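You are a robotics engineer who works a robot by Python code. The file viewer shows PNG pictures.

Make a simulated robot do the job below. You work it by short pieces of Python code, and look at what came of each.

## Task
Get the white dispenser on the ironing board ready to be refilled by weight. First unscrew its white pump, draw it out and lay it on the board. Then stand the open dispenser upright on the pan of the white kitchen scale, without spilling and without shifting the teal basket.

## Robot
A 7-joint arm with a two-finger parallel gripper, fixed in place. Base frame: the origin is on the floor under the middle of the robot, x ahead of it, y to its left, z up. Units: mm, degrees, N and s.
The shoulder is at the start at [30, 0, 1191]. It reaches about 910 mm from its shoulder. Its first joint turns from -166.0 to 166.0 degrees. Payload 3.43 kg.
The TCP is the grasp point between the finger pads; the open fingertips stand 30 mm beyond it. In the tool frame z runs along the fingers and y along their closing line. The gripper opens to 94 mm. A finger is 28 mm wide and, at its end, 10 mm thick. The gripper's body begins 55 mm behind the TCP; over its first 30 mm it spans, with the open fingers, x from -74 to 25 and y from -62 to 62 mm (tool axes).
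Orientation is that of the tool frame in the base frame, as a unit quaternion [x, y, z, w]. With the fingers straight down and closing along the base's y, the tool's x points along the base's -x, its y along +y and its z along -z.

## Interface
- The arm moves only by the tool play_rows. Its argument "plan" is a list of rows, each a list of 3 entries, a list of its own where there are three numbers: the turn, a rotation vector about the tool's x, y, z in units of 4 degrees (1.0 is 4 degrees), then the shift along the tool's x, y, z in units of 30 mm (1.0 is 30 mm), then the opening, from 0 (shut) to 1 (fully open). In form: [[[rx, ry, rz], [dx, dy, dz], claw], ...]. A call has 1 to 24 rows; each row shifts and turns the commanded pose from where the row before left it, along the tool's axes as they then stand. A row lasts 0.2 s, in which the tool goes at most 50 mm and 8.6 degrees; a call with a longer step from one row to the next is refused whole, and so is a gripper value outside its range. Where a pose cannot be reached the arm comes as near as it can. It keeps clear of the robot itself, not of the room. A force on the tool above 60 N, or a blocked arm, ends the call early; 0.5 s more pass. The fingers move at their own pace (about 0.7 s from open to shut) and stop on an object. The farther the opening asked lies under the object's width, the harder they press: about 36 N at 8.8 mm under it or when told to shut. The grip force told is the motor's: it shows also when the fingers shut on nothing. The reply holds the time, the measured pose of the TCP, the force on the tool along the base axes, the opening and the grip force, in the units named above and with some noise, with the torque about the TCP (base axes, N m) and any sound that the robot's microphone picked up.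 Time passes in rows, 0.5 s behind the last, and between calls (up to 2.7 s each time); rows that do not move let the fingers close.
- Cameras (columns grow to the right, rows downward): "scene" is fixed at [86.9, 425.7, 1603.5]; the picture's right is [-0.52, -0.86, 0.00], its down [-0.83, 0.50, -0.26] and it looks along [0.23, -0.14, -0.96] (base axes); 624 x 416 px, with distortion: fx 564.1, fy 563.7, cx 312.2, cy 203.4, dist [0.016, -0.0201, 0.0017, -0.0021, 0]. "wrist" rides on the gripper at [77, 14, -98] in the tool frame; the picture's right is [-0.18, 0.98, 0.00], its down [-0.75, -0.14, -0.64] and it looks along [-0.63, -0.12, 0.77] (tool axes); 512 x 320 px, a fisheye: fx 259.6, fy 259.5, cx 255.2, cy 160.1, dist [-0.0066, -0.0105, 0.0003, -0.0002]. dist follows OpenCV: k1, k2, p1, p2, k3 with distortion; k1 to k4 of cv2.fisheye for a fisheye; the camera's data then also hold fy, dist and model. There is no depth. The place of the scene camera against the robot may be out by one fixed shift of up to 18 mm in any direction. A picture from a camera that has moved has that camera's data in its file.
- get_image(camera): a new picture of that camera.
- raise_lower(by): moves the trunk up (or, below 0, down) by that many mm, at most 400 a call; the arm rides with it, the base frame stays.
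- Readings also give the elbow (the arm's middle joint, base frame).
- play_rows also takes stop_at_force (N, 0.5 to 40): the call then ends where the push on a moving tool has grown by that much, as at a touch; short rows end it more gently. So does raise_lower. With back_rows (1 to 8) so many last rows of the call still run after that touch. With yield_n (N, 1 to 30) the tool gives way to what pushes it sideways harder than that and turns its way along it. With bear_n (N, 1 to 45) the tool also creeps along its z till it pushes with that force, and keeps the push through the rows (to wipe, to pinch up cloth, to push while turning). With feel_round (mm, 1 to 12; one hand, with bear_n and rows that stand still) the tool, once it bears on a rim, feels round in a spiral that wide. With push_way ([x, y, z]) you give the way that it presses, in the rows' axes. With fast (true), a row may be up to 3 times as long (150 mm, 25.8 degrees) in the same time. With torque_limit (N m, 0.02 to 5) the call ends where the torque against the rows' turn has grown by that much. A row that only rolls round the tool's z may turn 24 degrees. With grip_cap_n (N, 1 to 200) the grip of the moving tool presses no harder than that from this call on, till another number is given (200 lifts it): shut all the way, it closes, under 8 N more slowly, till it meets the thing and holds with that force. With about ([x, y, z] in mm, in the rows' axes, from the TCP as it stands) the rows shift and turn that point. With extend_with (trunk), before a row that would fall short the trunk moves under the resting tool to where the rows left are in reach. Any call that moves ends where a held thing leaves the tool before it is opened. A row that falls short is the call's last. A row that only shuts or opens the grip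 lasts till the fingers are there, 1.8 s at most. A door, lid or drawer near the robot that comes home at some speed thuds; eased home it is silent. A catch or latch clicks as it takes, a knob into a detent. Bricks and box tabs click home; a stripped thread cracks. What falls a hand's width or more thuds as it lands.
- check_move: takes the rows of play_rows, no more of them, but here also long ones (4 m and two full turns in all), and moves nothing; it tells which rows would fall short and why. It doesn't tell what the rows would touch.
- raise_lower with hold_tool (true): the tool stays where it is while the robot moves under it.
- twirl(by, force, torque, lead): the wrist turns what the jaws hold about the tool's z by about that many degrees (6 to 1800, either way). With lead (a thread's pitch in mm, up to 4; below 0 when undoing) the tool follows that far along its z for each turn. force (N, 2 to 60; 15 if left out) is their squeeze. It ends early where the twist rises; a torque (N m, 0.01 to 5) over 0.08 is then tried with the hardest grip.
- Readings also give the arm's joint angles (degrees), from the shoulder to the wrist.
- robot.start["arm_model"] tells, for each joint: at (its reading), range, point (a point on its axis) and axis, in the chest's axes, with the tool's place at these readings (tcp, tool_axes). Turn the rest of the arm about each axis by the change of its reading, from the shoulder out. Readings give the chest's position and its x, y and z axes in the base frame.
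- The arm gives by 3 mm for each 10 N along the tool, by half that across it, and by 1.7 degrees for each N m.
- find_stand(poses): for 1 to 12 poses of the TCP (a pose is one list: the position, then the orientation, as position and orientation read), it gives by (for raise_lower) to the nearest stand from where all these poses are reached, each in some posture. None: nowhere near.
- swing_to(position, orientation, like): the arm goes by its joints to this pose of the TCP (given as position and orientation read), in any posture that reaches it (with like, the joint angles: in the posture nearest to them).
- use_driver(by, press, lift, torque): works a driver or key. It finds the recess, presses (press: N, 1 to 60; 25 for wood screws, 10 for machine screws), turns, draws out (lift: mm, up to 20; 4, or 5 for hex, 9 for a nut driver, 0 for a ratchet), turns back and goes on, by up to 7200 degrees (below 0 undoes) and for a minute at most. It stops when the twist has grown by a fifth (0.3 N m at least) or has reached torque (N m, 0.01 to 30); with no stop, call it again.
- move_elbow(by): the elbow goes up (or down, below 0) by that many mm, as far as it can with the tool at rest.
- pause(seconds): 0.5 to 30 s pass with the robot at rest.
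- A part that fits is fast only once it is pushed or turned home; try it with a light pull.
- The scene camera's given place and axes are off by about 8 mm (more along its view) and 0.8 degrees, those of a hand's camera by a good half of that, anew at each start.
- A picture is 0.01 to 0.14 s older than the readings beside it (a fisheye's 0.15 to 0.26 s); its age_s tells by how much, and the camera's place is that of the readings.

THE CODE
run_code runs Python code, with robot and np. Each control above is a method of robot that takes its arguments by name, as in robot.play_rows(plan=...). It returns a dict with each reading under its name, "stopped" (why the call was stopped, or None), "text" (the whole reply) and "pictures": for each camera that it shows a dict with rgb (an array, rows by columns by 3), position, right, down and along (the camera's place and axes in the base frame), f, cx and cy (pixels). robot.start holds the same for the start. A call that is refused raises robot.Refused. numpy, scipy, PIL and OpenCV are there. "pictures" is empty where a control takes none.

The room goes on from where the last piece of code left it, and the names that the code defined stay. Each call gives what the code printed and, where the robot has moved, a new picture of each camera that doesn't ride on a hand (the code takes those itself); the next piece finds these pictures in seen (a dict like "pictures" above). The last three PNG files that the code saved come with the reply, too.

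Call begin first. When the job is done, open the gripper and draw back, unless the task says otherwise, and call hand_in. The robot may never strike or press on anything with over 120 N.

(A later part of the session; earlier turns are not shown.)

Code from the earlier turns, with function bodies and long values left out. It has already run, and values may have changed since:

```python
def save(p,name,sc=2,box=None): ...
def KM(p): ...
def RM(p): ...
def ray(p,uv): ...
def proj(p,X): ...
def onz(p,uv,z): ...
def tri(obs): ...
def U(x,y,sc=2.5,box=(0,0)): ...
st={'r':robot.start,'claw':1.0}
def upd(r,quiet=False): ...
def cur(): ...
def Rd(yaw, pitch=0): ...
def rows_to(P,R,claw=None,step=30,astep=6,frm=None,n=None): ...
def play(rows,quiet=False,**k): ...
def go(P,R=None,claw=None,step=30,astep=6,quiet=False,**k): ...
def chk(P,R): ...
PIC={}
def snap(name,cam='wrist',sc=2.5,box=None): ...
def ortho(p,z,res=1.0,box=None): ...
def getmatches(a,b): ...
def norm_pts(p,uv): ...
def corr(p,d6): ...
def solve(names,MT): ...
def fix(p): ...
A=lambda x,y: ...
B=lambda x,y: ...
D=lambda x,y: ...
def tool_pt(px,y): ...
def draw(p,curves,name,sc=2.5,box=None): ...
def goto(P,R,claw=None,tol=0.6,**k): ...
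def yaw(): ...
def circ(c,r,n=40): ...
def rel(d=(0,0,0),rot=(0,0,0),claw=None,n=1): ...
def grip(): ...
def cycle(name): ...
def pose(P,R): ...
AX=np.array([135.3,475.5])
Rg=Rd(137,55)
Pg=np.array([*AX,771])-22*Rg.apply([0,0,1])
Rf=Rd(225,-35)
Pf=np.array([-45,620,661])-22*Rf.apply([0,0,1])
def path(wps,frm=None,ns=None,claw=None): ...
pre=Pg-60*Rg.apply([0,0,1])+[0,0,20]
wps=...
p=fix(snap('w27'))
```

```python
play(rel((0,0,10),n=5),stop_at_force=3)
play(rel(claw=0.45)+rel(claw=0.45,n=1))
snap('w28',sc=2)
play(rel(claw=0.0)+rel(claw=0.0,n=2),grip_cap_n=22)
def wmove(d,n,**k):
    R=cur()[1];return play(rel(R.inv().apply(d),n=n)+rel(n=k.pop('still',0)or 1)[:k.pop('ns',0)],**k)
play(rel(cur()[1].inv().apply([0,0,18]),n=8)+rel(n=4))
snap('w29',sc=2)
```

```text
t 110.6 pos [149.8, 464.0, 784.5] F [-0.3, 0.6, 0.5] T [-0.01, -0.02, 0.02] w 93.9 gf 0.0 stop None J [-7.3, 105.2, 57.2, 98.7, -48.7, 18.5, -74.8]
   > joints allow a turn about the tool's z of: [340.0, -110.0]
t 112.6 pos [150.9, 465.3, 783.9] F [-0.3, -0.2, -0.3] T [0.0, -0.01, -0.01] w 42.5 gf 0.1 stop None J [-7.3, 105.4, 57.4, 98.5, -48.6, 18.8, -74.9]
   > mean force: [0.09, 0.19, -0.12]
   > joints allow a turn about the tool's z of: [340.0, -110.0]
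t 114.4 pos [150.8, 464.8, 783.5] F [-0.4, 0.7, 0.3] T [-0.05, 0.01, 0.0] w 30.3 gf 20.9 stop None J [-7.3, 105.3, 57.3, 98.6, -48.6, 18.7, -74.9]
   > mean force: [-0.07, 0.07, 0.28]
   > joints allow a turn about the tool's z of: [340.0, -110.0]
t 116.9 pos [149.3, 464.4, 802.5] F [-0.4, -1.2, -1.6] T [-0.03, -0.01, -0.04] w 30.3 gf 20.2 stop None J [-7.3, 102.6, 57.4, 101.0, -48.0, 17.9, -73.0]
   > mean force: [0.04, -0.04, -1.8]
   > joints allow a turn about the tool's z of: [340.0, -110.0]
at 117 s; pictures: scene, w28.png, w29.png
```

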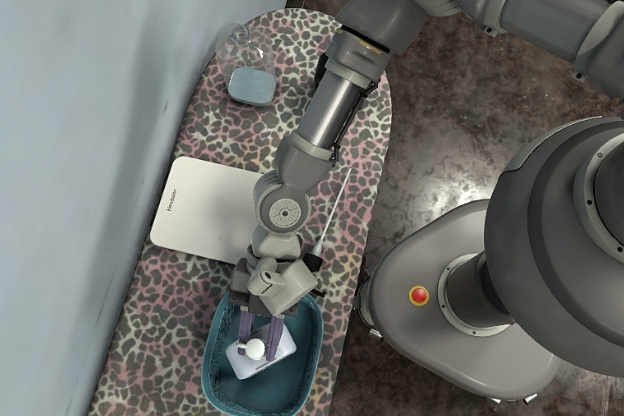

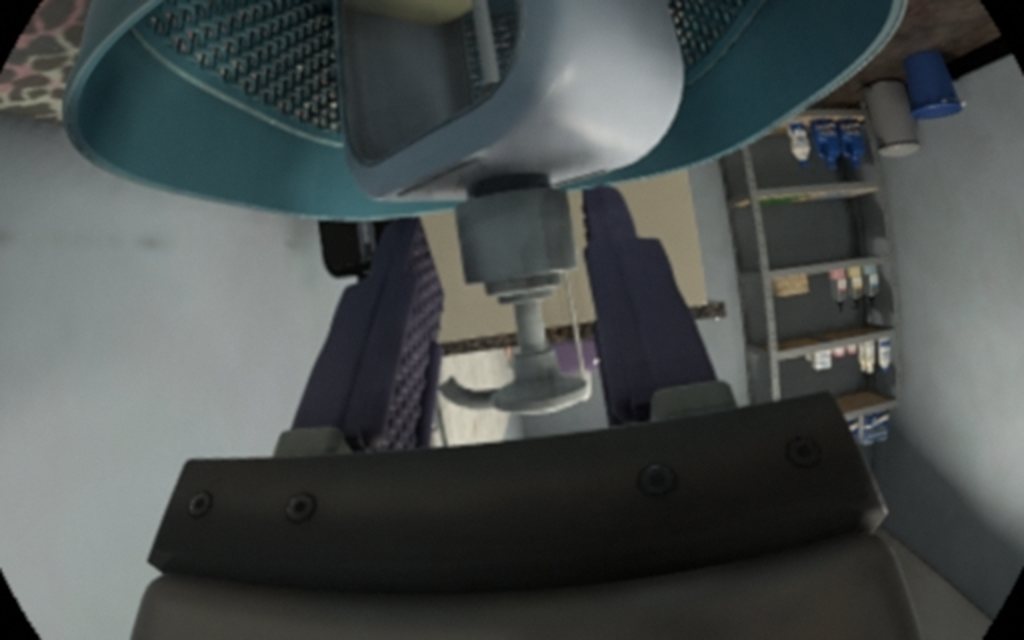

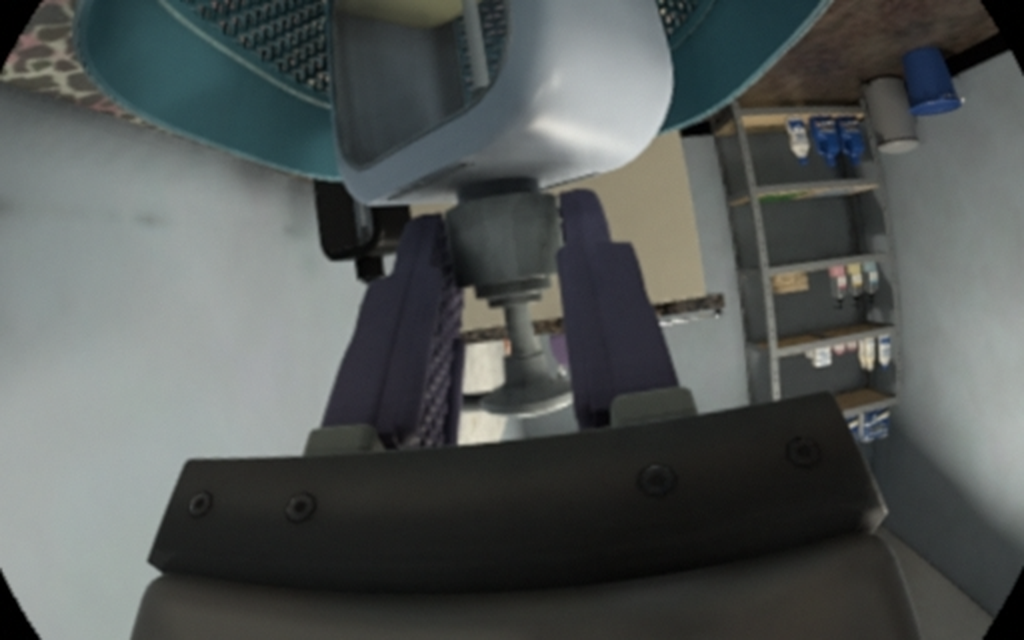

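```python
play(rel(cur()[1].inv().apply([0,0,-19]),n=12),stop_at_force=3.5)
upd(robot.pause(seconds=0.8))
snap('w30',sc=2)
save(PIC['w29'],'a.png',6,(180,60,340,220));save(PIC['w28'],'b.png',6,(180,60,340,220))
```

```text
t 119.8 pos [149.0, 465.0, 784.2] F [0.0, -0.1, 0.5] T [-0.05, -0.04, -0.03] w 30.3 gf 20.4 stop None J [-7.3, 105.4, 57.2, 98.6, -48.5, 18.6, -75.0]
   > joints allow a turn about the tool's z of: [340.0, -110.0]
t 120.6 pos [149.3, 464.9, 784.2] F [-0.9, 0.2, 1.1] T [-0.02, 0.02, 0.0] w 30.3 gf 20.5 stop None J [-7.2, 105.5, 57.3, 98.5, -48.5, 18.7, -75.1]
   > mean force: [-0.47, 0.44, 1.47]
at 121 s; pictures: scene, w30.png, a.png, b.png
```

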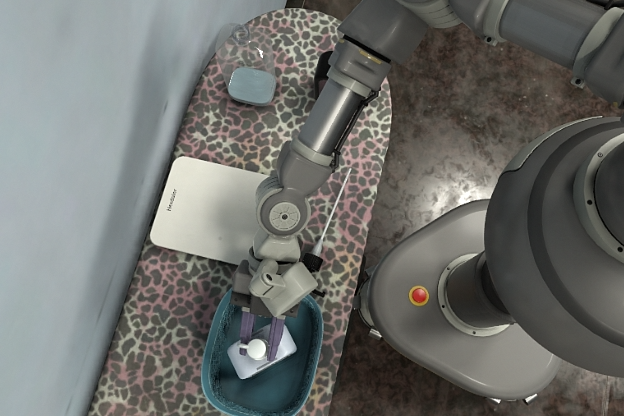

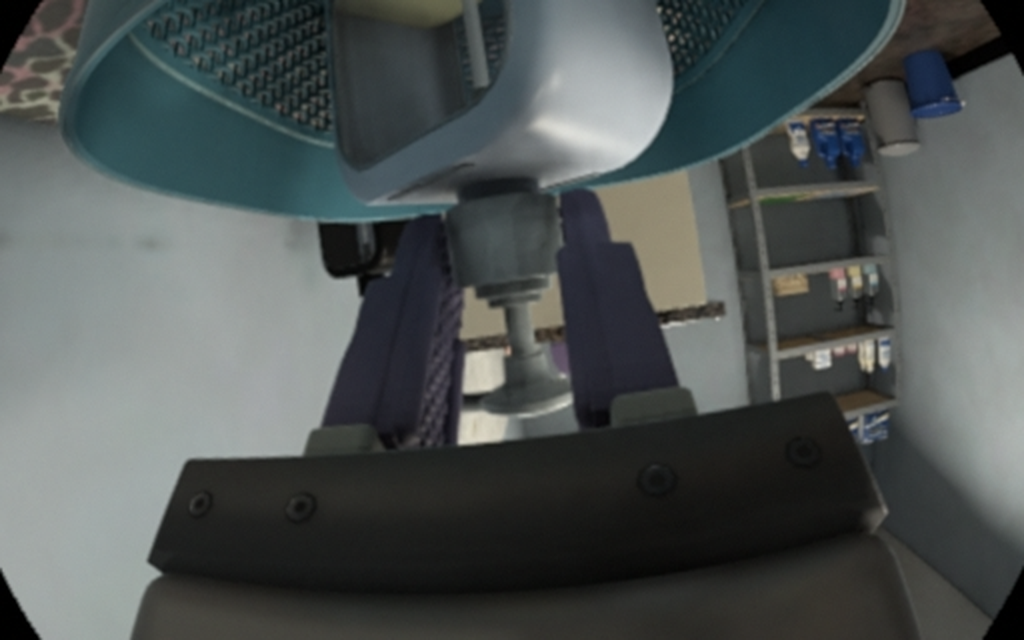

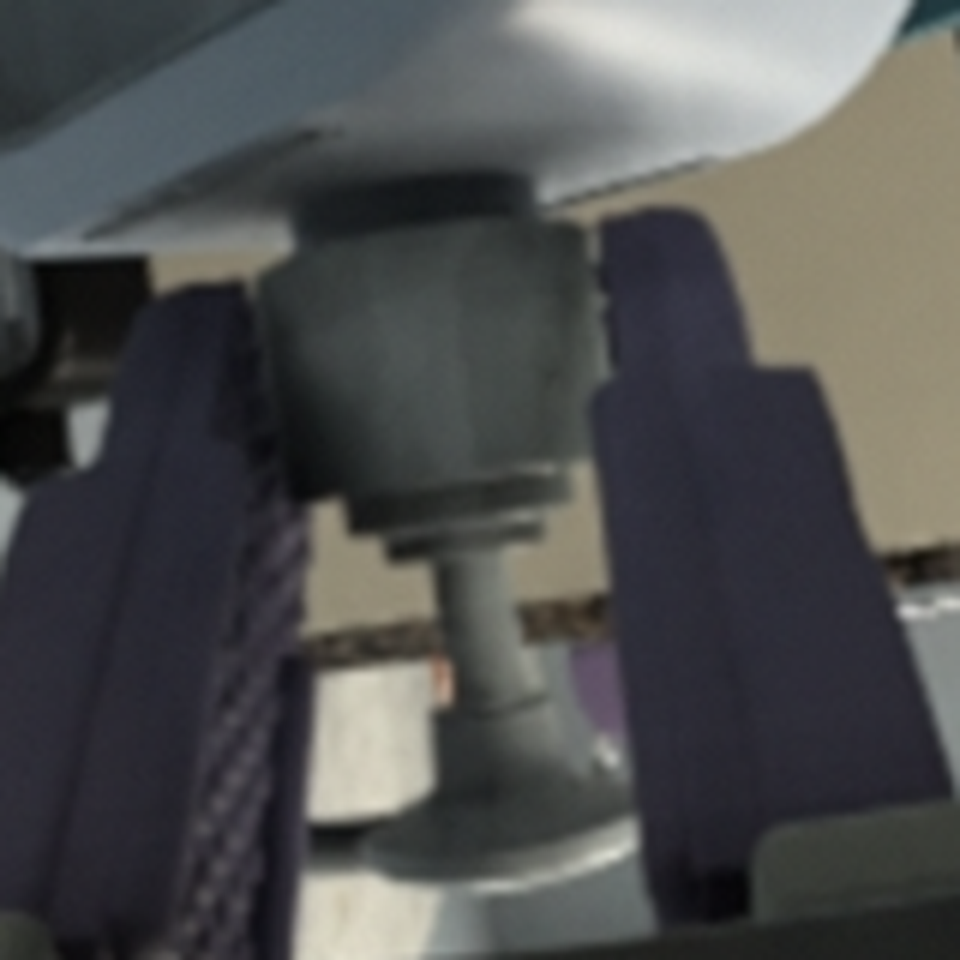

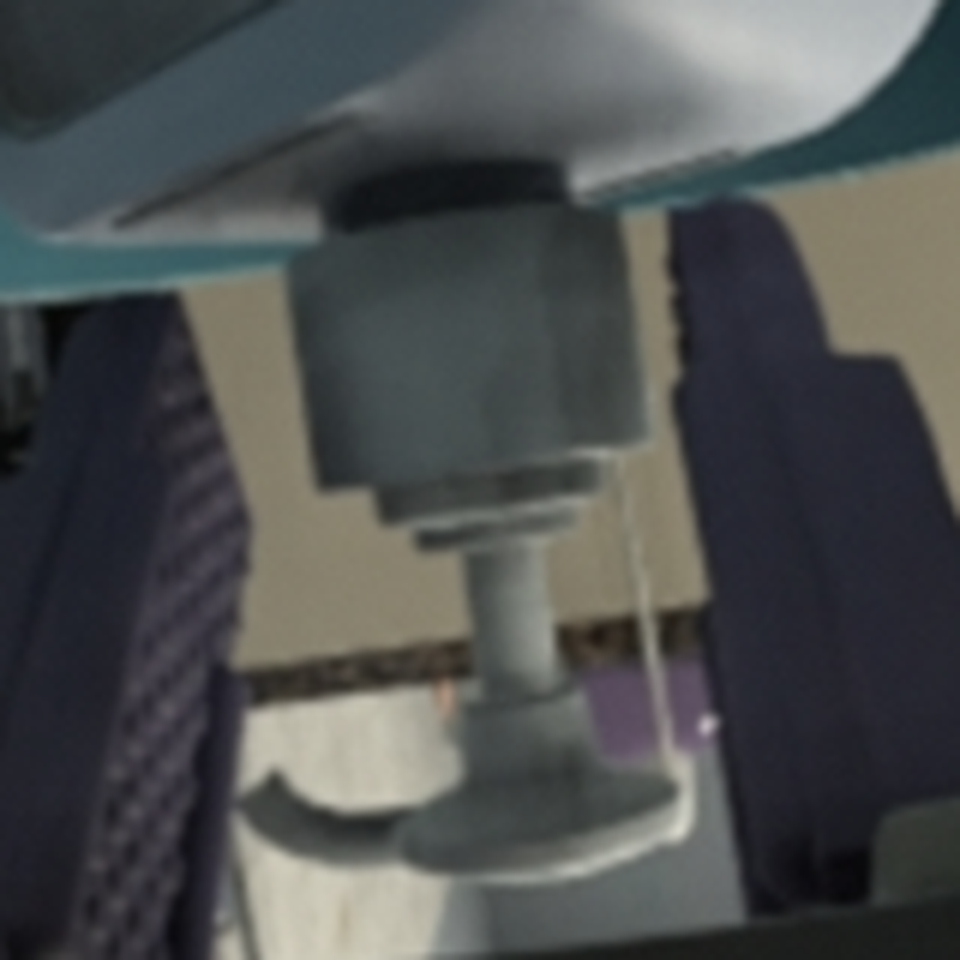

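```python
R=cur()[1];up=R.inv().apply([0,0,1.])
ab=[0.0,0.0,20.5]
rows=rel(rot=up*28,n=14)
print(robot.check_move(plan=rows)['text'])
play(rel(n=4),bear_n=5,push_way=[float(x) for x in -up])
play(rows,about=ab,bear_n=5,push_way=[float(x) for x in -up],torque_limit=0.4)
print(yaw(),st['r']['elbow'])
snap('w31',sc=2)
up=cur()[1].inv().apply([0,0,1.])
play(rel(up*7,n=6)+rel(n=5))
snap('w32',sc=2)
```

```text
every row is in reach
t 121.5 pos [149.3, 464.9, 784.2] F [-0.3, -0.4, 3.8] T [-0.01, 0.03, -0.03] w 30.3 gf 20.8 stop None J [-7.2, 105.5, 57.3, 98.5, -48.5, 18.8, -75.1]
   > mean force: [-0.43, 0.22, 2.12]
   > joints allow a turn about the tool's z of: [340.0, -110.0]
t 124.8 pos [154.2, 471.0, 784.6] F [0.5, -1.6, 1.4] T [-0.02, -0.02, 0.01] w 30.3 gf 20.6 stop None J [-15.9, 110.2, 67.7, 78.5, -43.6, 54.4, -97.0]
   > joints allow a turn about the tool's z of: [330.0, -80.0]
164.39686259029665 [345.7, 126.1, 1051.9]
t 127.1 pos [153.6, 471.5, 790.1] F [0.7, 0.9, -2.4] T [-0.02, -0.06, 0.03] w 30.3 gf 21.1 stop None J [-17.4, 105.9, 63.3, 79.3, -36.2, 51.6, -100.5]
   > mean force: [0.03, -0.19, -1.99]
   > joints allow a turn about the tool's z of: [330.0, -80.0]
at 127 s; pictures: scene, w31.png, w32.png
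```

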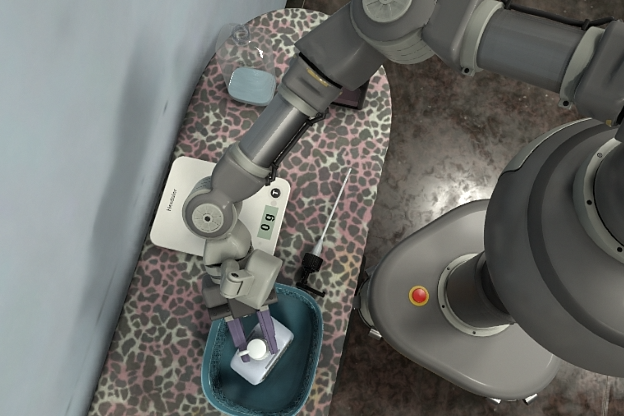

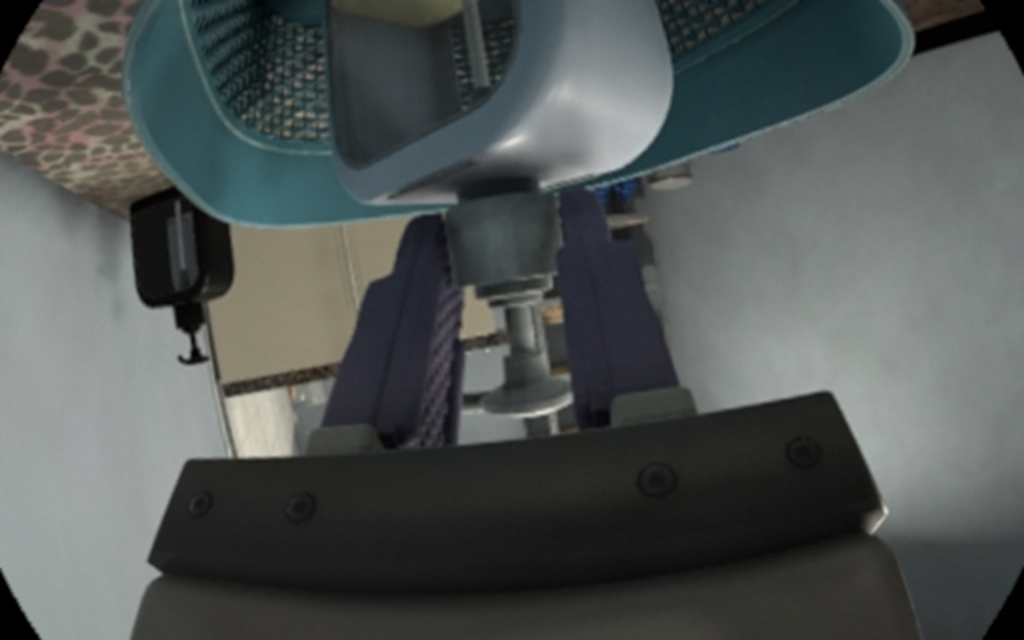

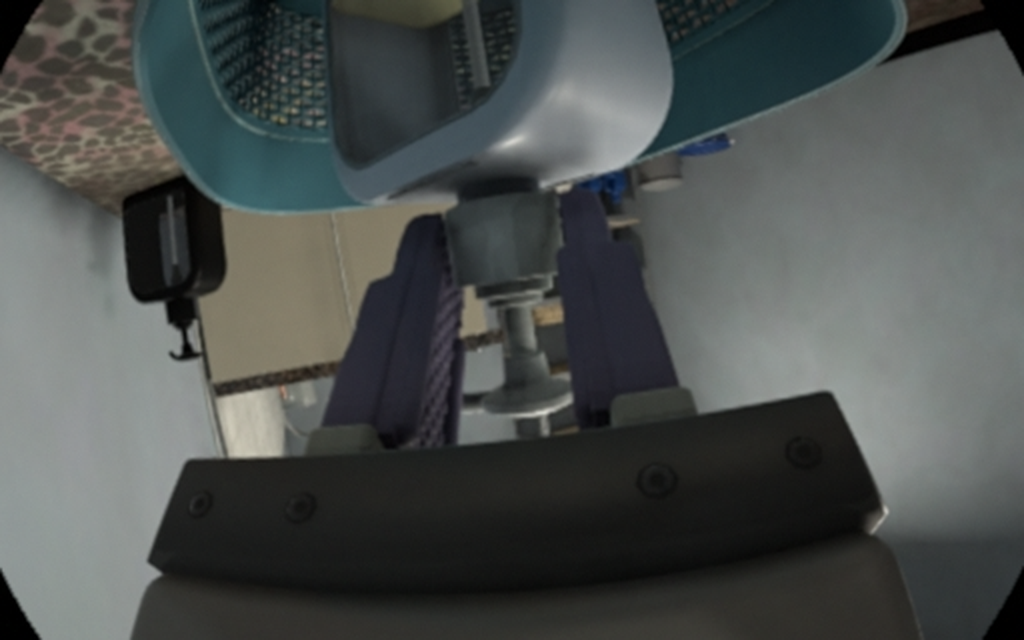

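```python
up=cur()[1].inv().apply([0,0,1.]);dn=[float(x) for x in -up]
play(rel(-up*4,n=3),grip_cap_n=30)
play(rel(rot=-up*36,n=14),about=ab,torque_limit=0.3)
print(yaw())
up=cur()[1].inv().apply([0,0,1.]);dn=[float(x) for x in -up]
play(rel(n=12),bear_n=10,push_way=dn)
snap('w33',sc=2)
```

```text
t 128.1 pos [153.2, 471.4, 785.9] F [0.6, 0.4, -1.8] T [-0.05, -0.07, -0.01] w 29.8 gf 28.6 stop None J [-17.6, 106.3, 63.1, 78.9, -36.3, 51.6, -100.8]
   > joints allow a turn about the tool's z of: [330.0, -80.0]
t 131.7 pos [148.9, 461.9, 786.8] F [0.2, 0.4, -1.8] T [-0.02, -0.05, 0.0] w 29.8 gf 28.2 stop None J [-9.2, 100.4, 51.2, 103.7, -35.7, 4.4, -79.8]
   > joints allow a turn about the tool's z of: [360.0, -130.0]
128.3086250407785
t 134.2 pos [147.7, 461.0, 784.6] F [-1.2, 0.4, 7.8] T [-0.02, 0.11, 0.03] w 29.8 gf 28.9 stop None J [-9.0, 100.9, 51.3, 103.2, -35.8, 4.8, -79.9]
   > mean force: [-1.06, 0.05, 6.9]
   > joints allow a turn about the tool's z of: [360.0, -130.0]
at 134 s; pictures: scene, w33.png
```

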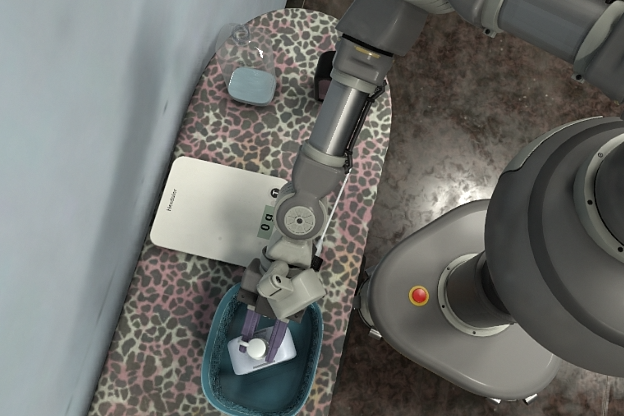

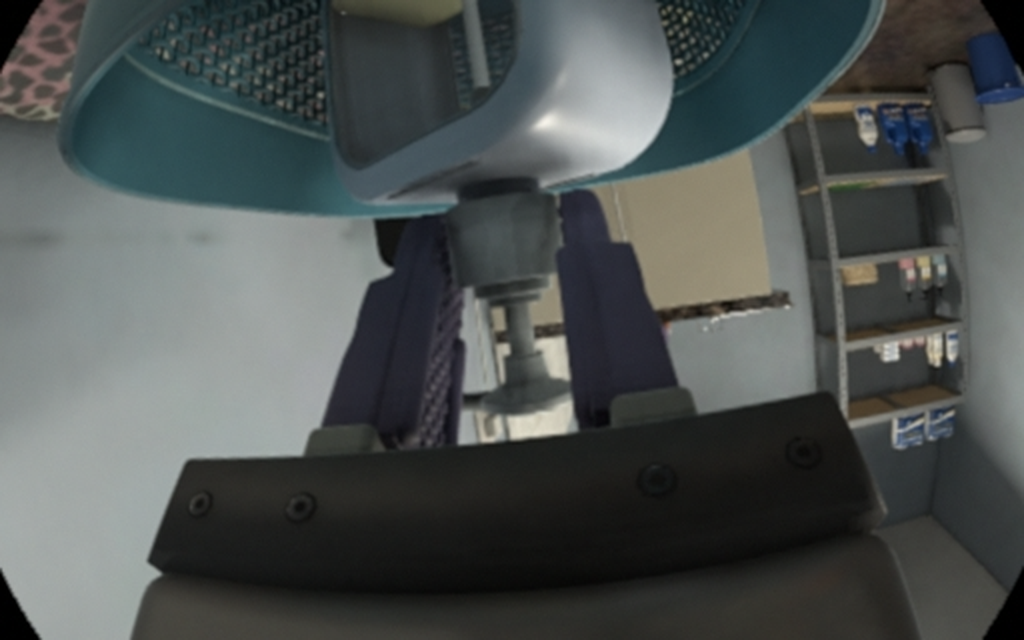

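```python
play(rel(rot=up*18,n=9),about=ab,torque_limit=0.4)
print(yaw())
snap('w34',sc=2)
```

```text
t 136.5 pos [154.5, 466.9, 783.7] F [0.9, -1.3, 5.9] T [-0.04, 0.02, -0.04] w 29.8 gf 28.9 stop None J [-10.4, 105.1, 58.7, 91.7, -37.5, 30.3, -89.8]
   > joints allow a turn about the tool's z of: [340.0, -90.0]
145.80045778238366
at 137 s; pictures: scene, w34.png
```

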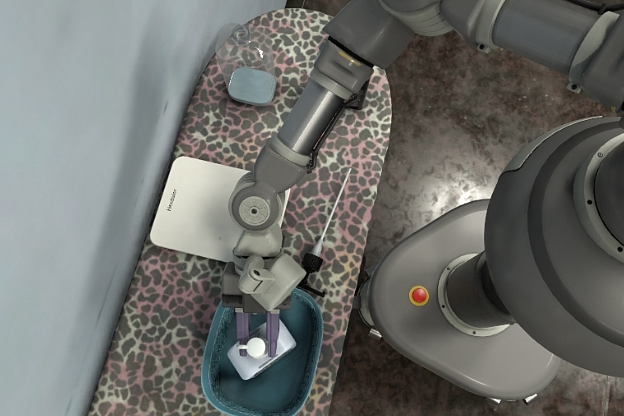

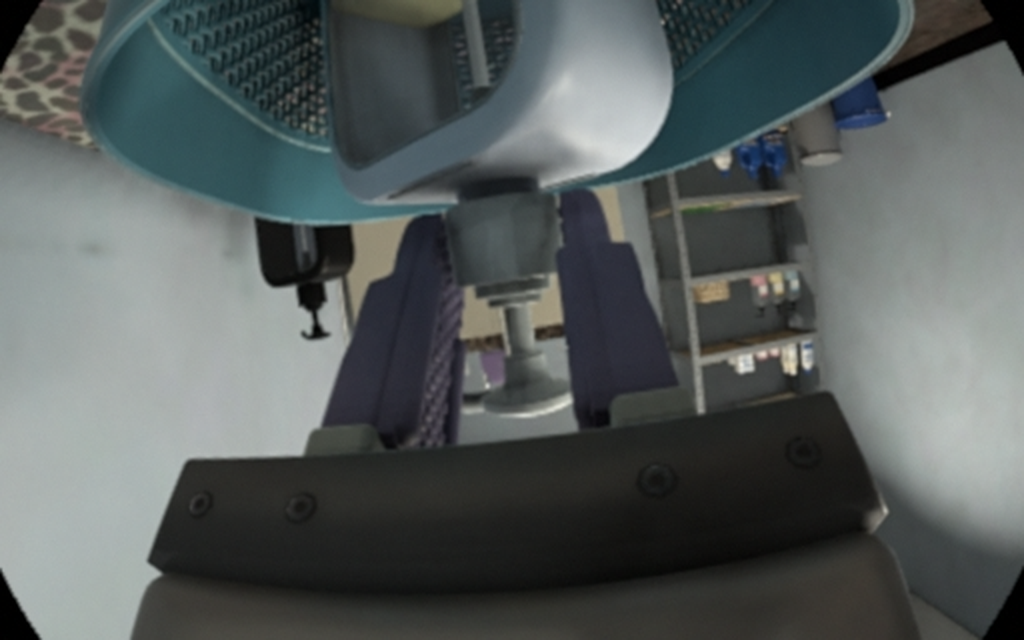

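```python
up=cur()[1].inv().apply([0,0,1.])
play(rel(up*1.3,n=2)+rel(n=2))
play(rel(claw=0.45)+rel(claw=0.45,n=1))
snap('w35',sc=6,box=(180,60,340,220))
play(rel(up*5,n=3))
play(rel(claw=0.0)+rel(claw=0.0,n=2),grip_cap_n=14)
snap('w36',sc=6,box=(180,60,340,220))
play(rel(up*7,n=6)+rel(n=5))
snap('w37',sc=6,box=(180,60,340,220))
```

```text
t 137.4 pos [154.1, 466.8, 783.7] F [-1.2, 0.5, 2.9] T [-0.03, -0.03, -0.05] w 29.8 gf 28.4 stop None J [-10.4, 105.0, 58.6, 91.8, -37.6, 30.1, -89.9]
   > mean force: [0.57, -0.55, 3.43]
   > joints allow a turn about the tool's z of: [340.0, -100.0]
t 138.8 pos [154.6, 467.3, 783.6] F [0.4, 0.3, 0.5] T [-0.02, 0.01, -0.02] w 42.1 gf 0.0 stop None J [-10.5, 105.0, 58.7, 91.6, -37.5, 30.5, -89.9]
   > mean force: [0.12, -0.02, -0.69]
   > joints allow a turn about the tool's z of: [340.0, -100.0]
t 139.8 pos [150.4, 465.8, 785.6] F [-0.7, -0.4, 0.1] T [-0.03, 0.01, -0.02] w 42.1 gf 0.1 stop None J [-10.5, 104.5, 58.6, 92.4, -37.5, 29.9, -89.4]
   > joints allow a turn about the tool's z of: [340.0, -100.0]
t 142.2 pos [150.9, 465.9, 786.1] F [-0.3, -0.3, 3.6] T [0.0, 0.07, 0.05] w 30.4 gf 13.7 stop None J [-10.4, 104.6, 58.7, 92.5, -37.6, 29.8, -89.7]
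   > mean force: [0.06, 0.07, 0.82]
   > joints allow a turn about the tool's z of: [340.0, -100.0]
t 144.4 pos [151.9, 465.1, 793.0] F [-0.4, 0.4, -2.9] T [-0.05, -0.04, 0.01] w 30.4 gf 13.7 stop None J [-10.3, 103.7, 58.7, 93.4, -37.5, 29.5, -89.1]
   > mean force: [-0.33, 0.23, -1.94]
   > joints allow a turn about the tool's z of: [340.0, -100.0]
at 144 s; pictures: scene, w35.png, w36.png, w37.png
```

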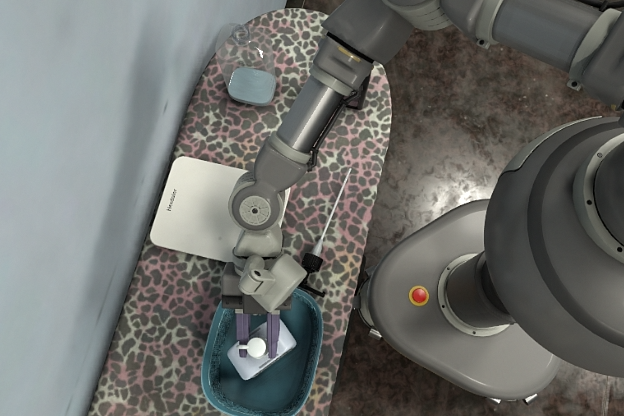

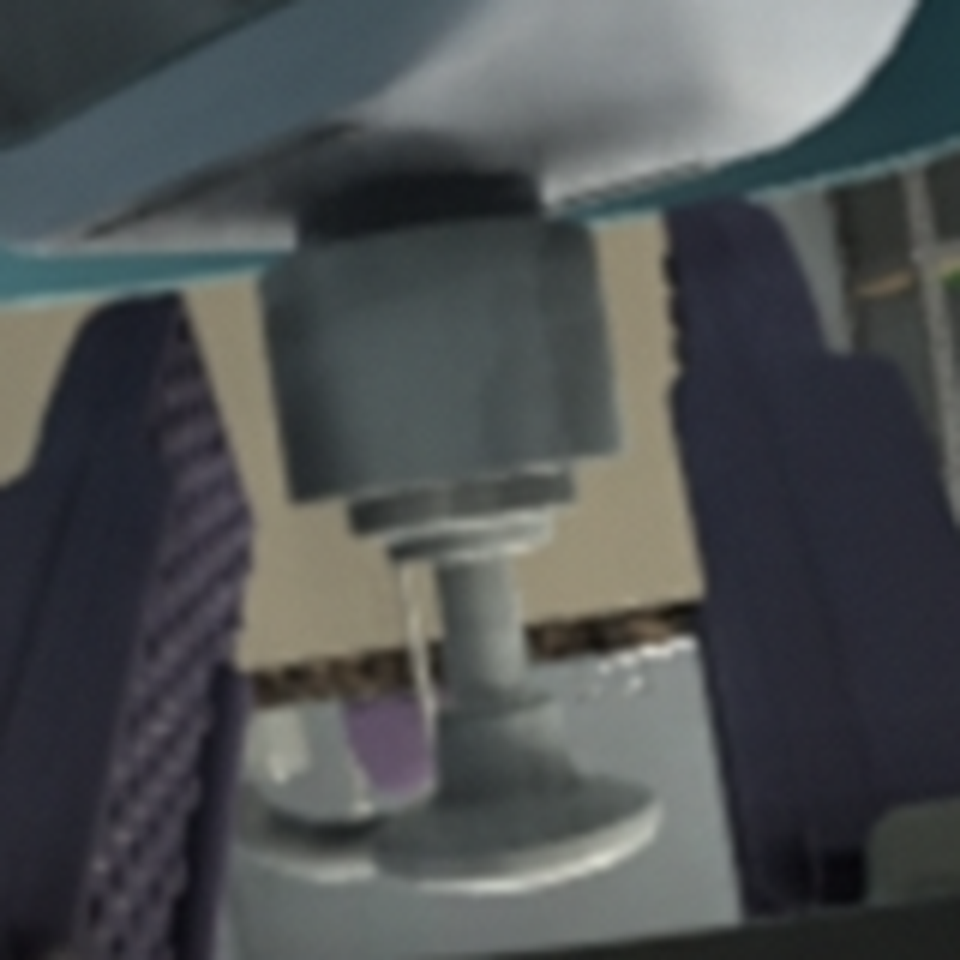

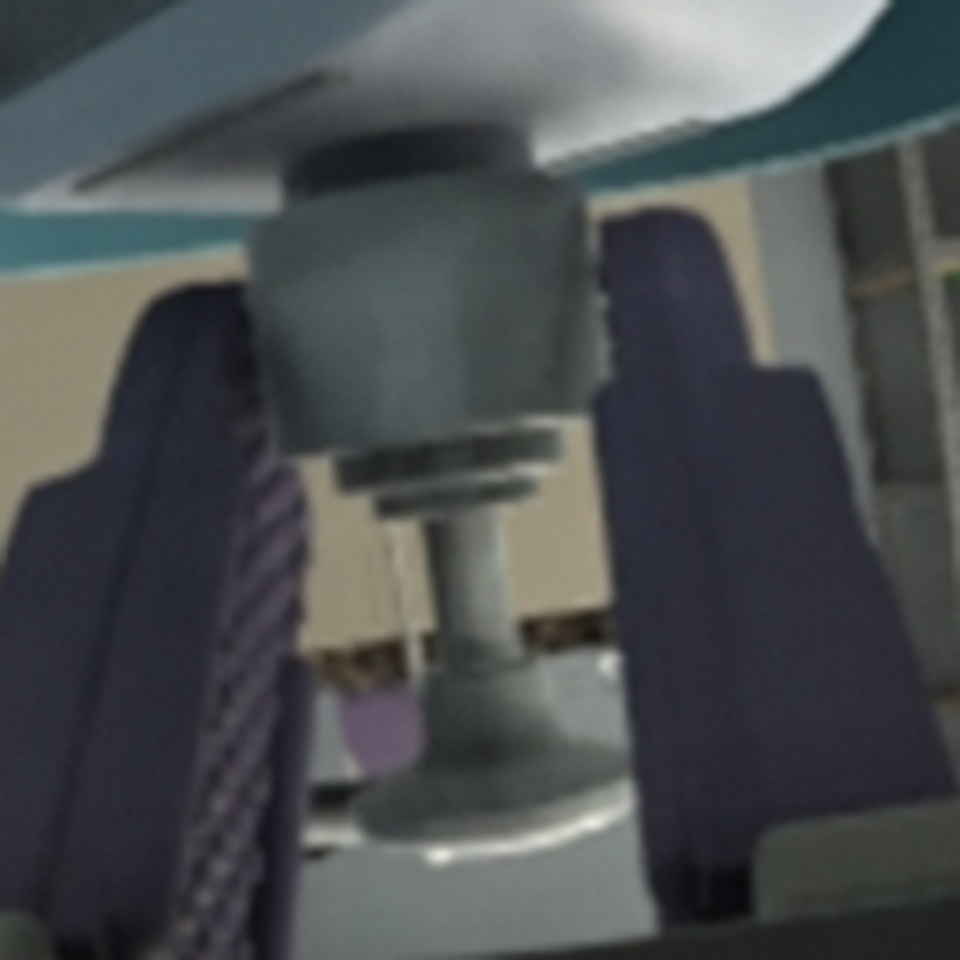

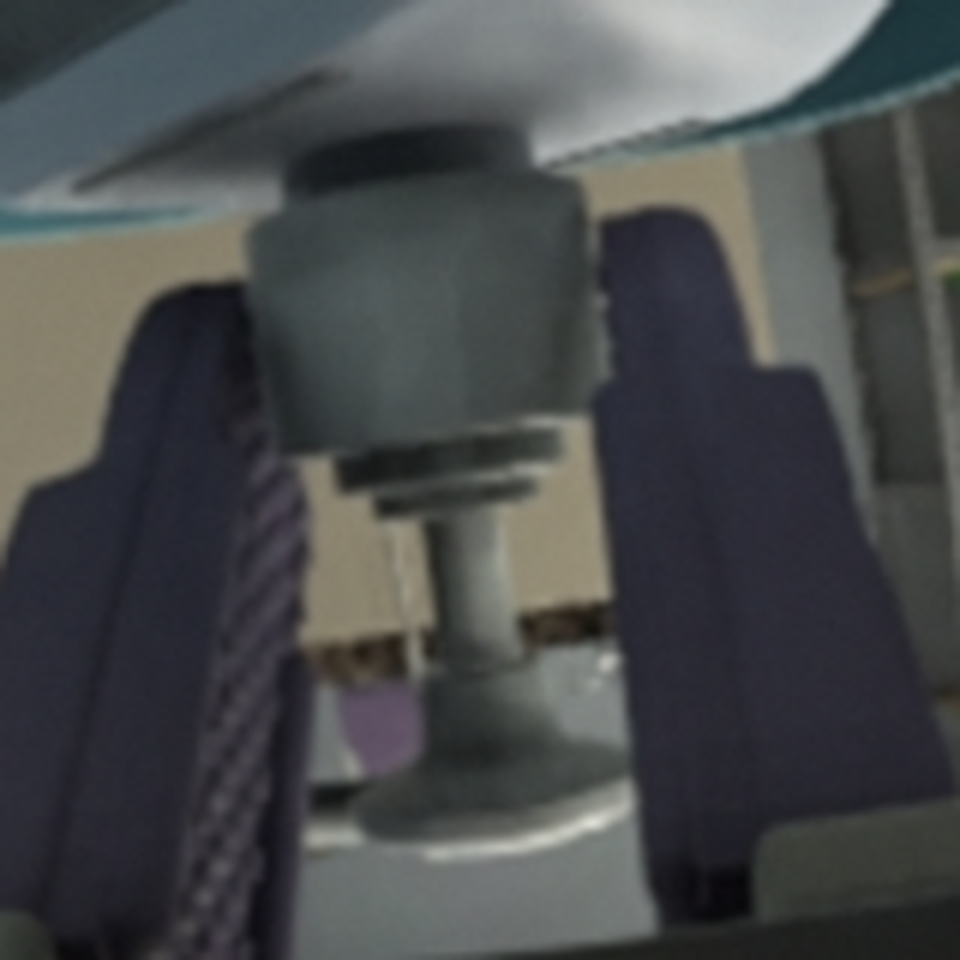

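```python
up=cur()[1].inv().apply([0,0,1.]);dn=[float(x) for x in -up]
play(rel(-up*3,n=3),grip_cap_n=200)
play(rel(rot=-up*22,n=10),about=ab,torque_limit=0.3)
up=cur()[1].inv().apply([0,0,1.]);dn=[float(x) for x in -up]
play(rel(-up*3,n=3),quiet=True)
play(rel(n=12),bear_n=20,push_way=dn)
snap('w38',sc=2)
play(rel(rot=up*16,n=9),about=ab,torque_limit=0.6)
print(yaw())
snap('w39',sc=2)
```

```text
t 145.3 pos [152.5, 466.2, 791.6] F [0.9, -0.1, -1.8] T [-0.02, -0.02, -0.03] w 29.8 gf 34.9 stop None J [-10.4, 103.8, 58.7, 93.1, -37.5, 29.6, -89.2]
   > joints allow a turn about the tool's z of: [340.0, -100.0]
t 147.7 pos [147.6, 461.3, 790.7] F [0.6, -0.8, -1.9] T [-0.01, 0.01, 0.0] w 29.8 gf 34.9 stop None J [-10.2, 98.0, 49.2, 106.6, -34.7, -2.1, -76.8]
   > joints allow a turn about the tool's z of: [360.0, -230.0]
t 151.2 pos [147.8, 461.8, 786.2] F [2.1, 0.2, 17.9] T [0.06, 0.14, -0.02] w 29.8 gf 34.4 stop None J [-9.7, 99.2, 49.5, 105.9, -35.4, -1.6, -77.3]
   > mean force: [0.61, -0.09, 16.26]
   > joints allow a turn about the tool's z of: [360.0, -220.0]
t 153.5 pos [152.1, 465.2, 787.0] F [-0.2, -0.8, 16.8] T [0.03, 0.19, -0.25] w 29.8 gf 34.2 stop None J [-8.7, 103.9, 56.7, 96.6, -38.6, 21.5, -85.2]
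   > joints allow a turn about the tool's z of: [340.0, -100.0]
140.0077383035556
at 153 s; pictures: scene, w38.png, w39.png
```

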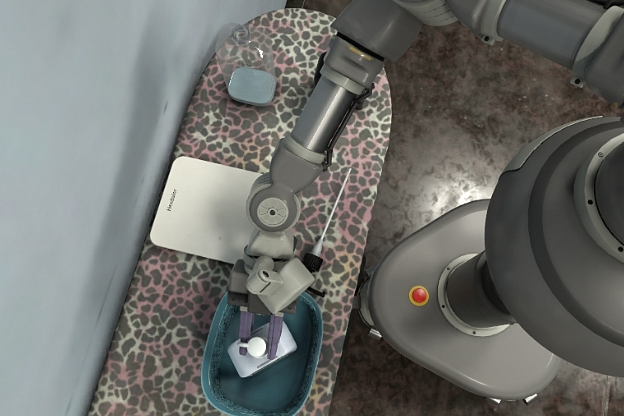

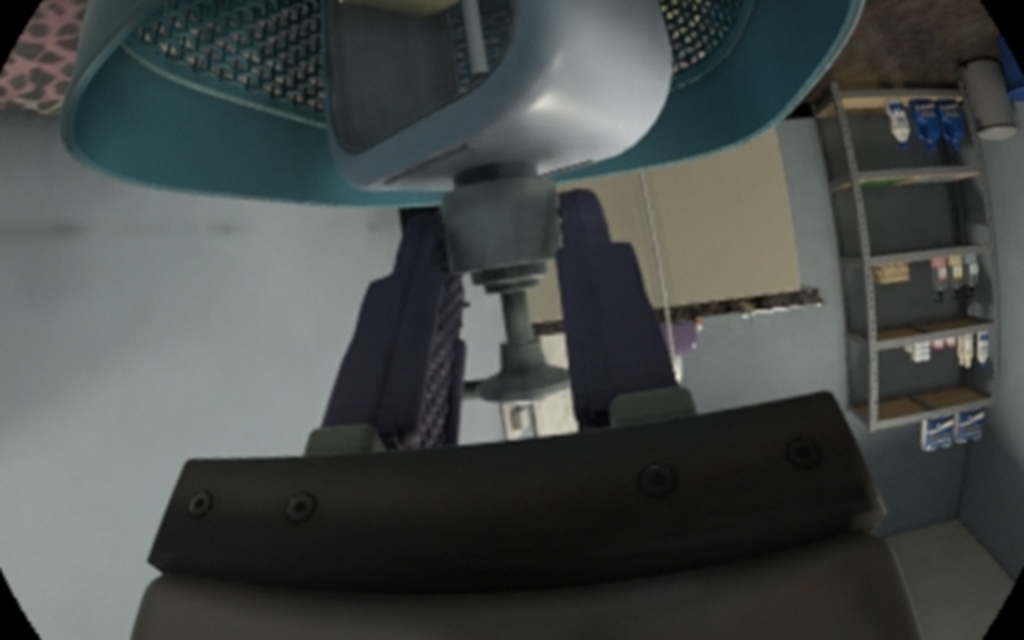

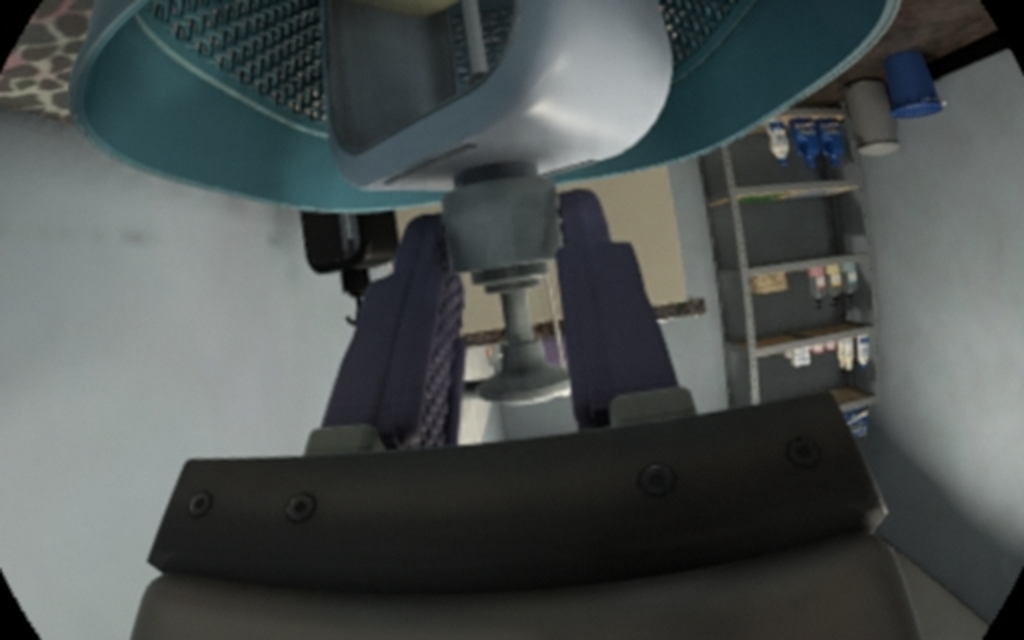

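```python
up=cur()[1].inv().apply([0,0,1.]);dn=[float(x) for x in -up]
play(rel(-up*2.4,n=6)+rel(n=4))
snap('w40',sc=2)
play(rel(rot=up*14,n=9),about=ab,torque_limit=0.6)
print(yaw())
snap('w41',sc=2)
```

```text
t 155.5 pos [151.9, 465.2, 786.9] F [1.0, 0.8, 22.6] T [0.03, 0.17, -0.04] w 29.8 gf 34.3 stop None J [-8.8, 104.1, 56.9, 96.4, -38.6, 21.9, -85.5]
   > mean force: [1.53, 0.12, 22.74]
   > joints allow a turn about the tool's z of: [340.0, -100.0]
t 157.8 pos [152.8, 467.9, 786.6] F [-0.1, -0.2, 23.0] T [-0.05, 0.27, -0.27] w 29.8 gf 34.6 stop None J [-12.3, 106.5, 61.6, 86.6, -37.6, 40.1, -94.2]
   > joints allow a turn about the tool's z of: [330.0, -90.0]
153.60330140654386
at 158 s; pictures: scene, w40.png, w41.png
```

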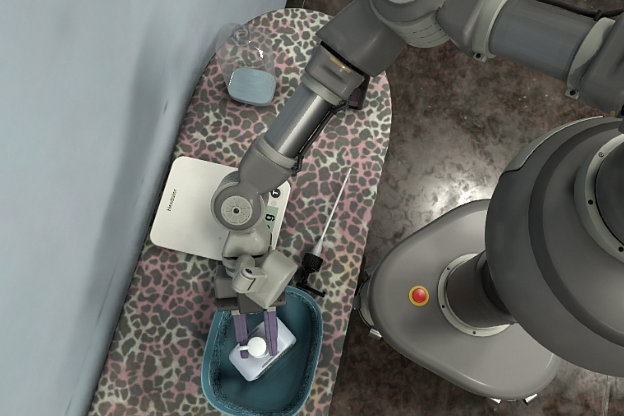

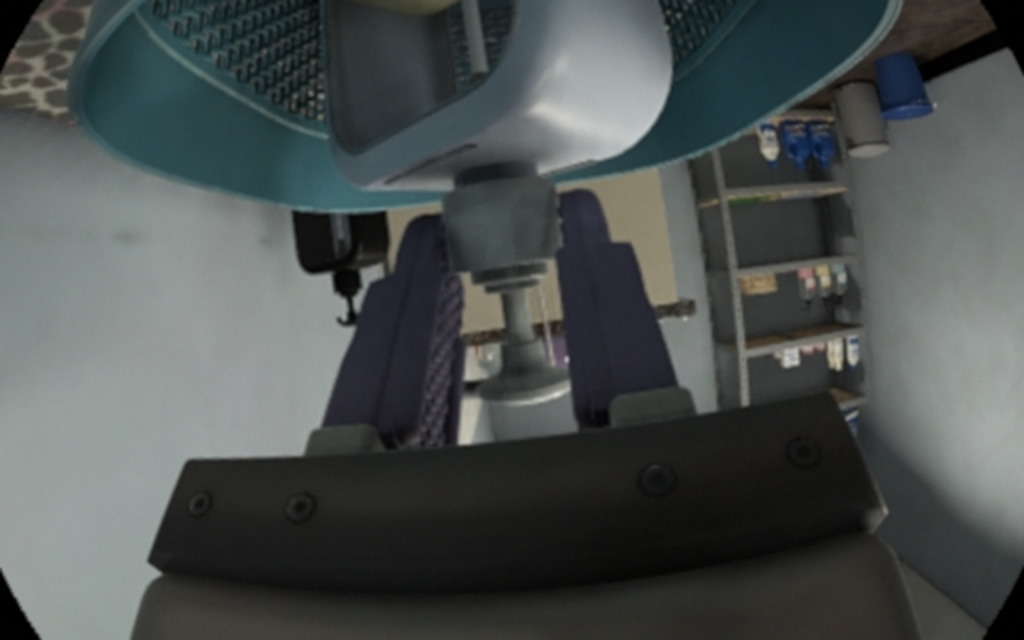

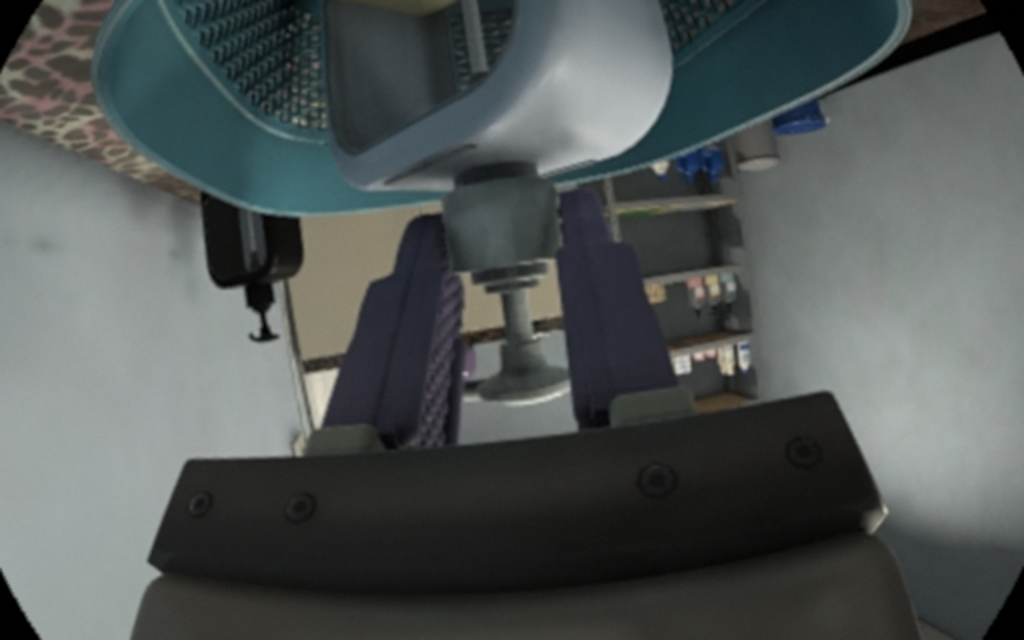

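```python
up=cur()[1].inv().apply([0,0,1.])
play(rel(rot=-up*20,n=12),about=ab,torque_limit=0.7)
print(yaw())
snap('w42',sc=2)
```

```text
t 160.6 pos [150.4, 462.4, 785.7] F [1.3, -0.7, 23.1] T [-0.02, 0.19, 0.01] w 29.8 gf 34.9 stop None J [-8.2, 102.9, 54.5, 99.9, -38.3, 14.0, -82.4]
   > joints allow a turn about the tool's z of: [350.0, -110.0]
134.92665292623556
at 161 s; pictures: scene, w42.png
```

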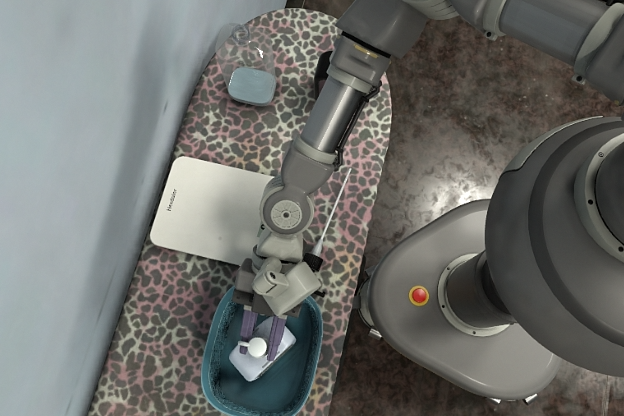

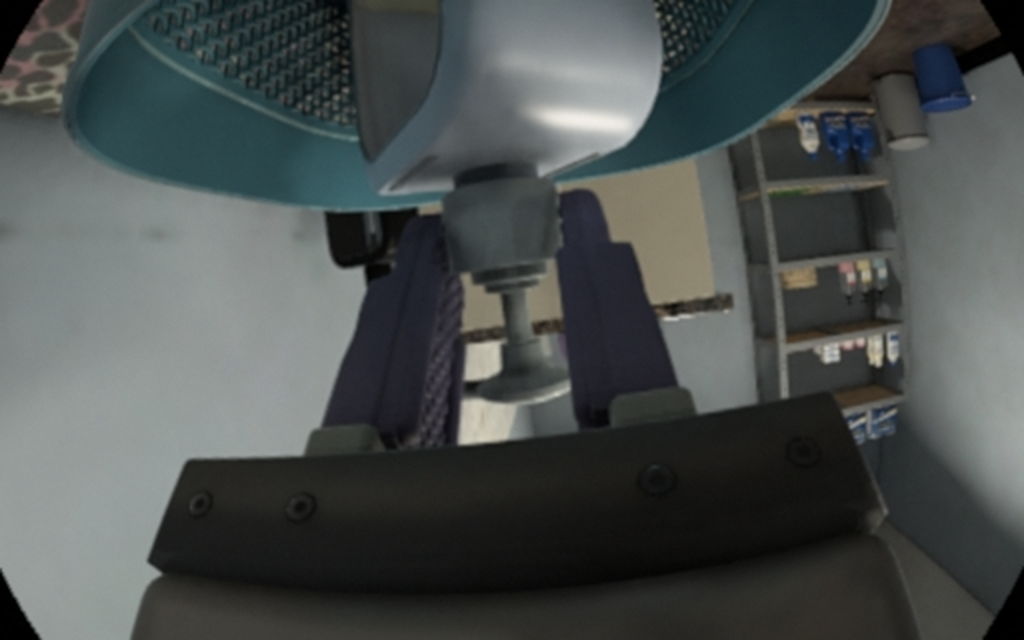

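```python
up=cur()[1].inv().apply([0,0,1.])
play(rel(up*3.5,n=4)+rel(n=2))
play(rel(rot=-up*20,n=10),about=ab,torque_limit=0.5)
print(yaw());snap('w43',sc=1.6)
play(rel(rot=up*48,n=20),about=ab,torque_limit=0.5)
print(yaw());snap('w44',sc=1.6)
up=cur()[1].inv().apply([0,0,1.])
play(rel(up*10,n=8)+rel(n=5))
snap('w45',sc=1.6)
```

```text
t 161.8 pos [150.3, 462.4, 785.8] F [0.1, 0.1, 13.3] T [-0.02, 0.2, -0.01] w 29.8 gf 34.8 stop None J [-8.2, 102.8, 54.5, 100.1, -38.3, 13.9, -82.4]
   > mean force: [0.47, -0.08, 14.35]
   > joints allow a turn about the tool's z of: [350.0, -110.0]
t 164.5 pos [143.7, 457.8, 787.3] F [0.1, 1.5, 11.0] T [0.06, 0.27, 0.01] w 29.8 gf 34.5 stop None J [-11.9, 97.2, 45.6, 111.0, -31.1, -16.8, -74.8]
   > joints allow a turn about the tool's z of: [340.0, -230.0]
115.63543306685848
t 169.1 pos [154.9, 470.4, 786.8] F [1.1, -2.9, 12.8] T [0.03, 0.11, 0.01] w 29.8 gf 34.3 stop None J [-16.6, 106.7, 62.9, 79.6, -35.6, 50.2, -100.8]
   > joints allow a turn about the tool's z of: [330.0, -80.0]
162.87248887658654
t 171.7 pos [153.3, 470.2, 791.4] F [0.9, -0.5, 0.7] T [-0.02, -0.03, 0.01] w 29.8 gf 34.5 stop None J [-16.5, 105.8, 62.8, 80.6, -35.6, 49.8, -100.1]
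   > mean force: [-0.22, -0.04, 0.19]
   > joints allow a turn about the tool's z of: [330.0, -80.0]
at 172 s; pictures: scene, w43.png, w44.png, w45.png
```

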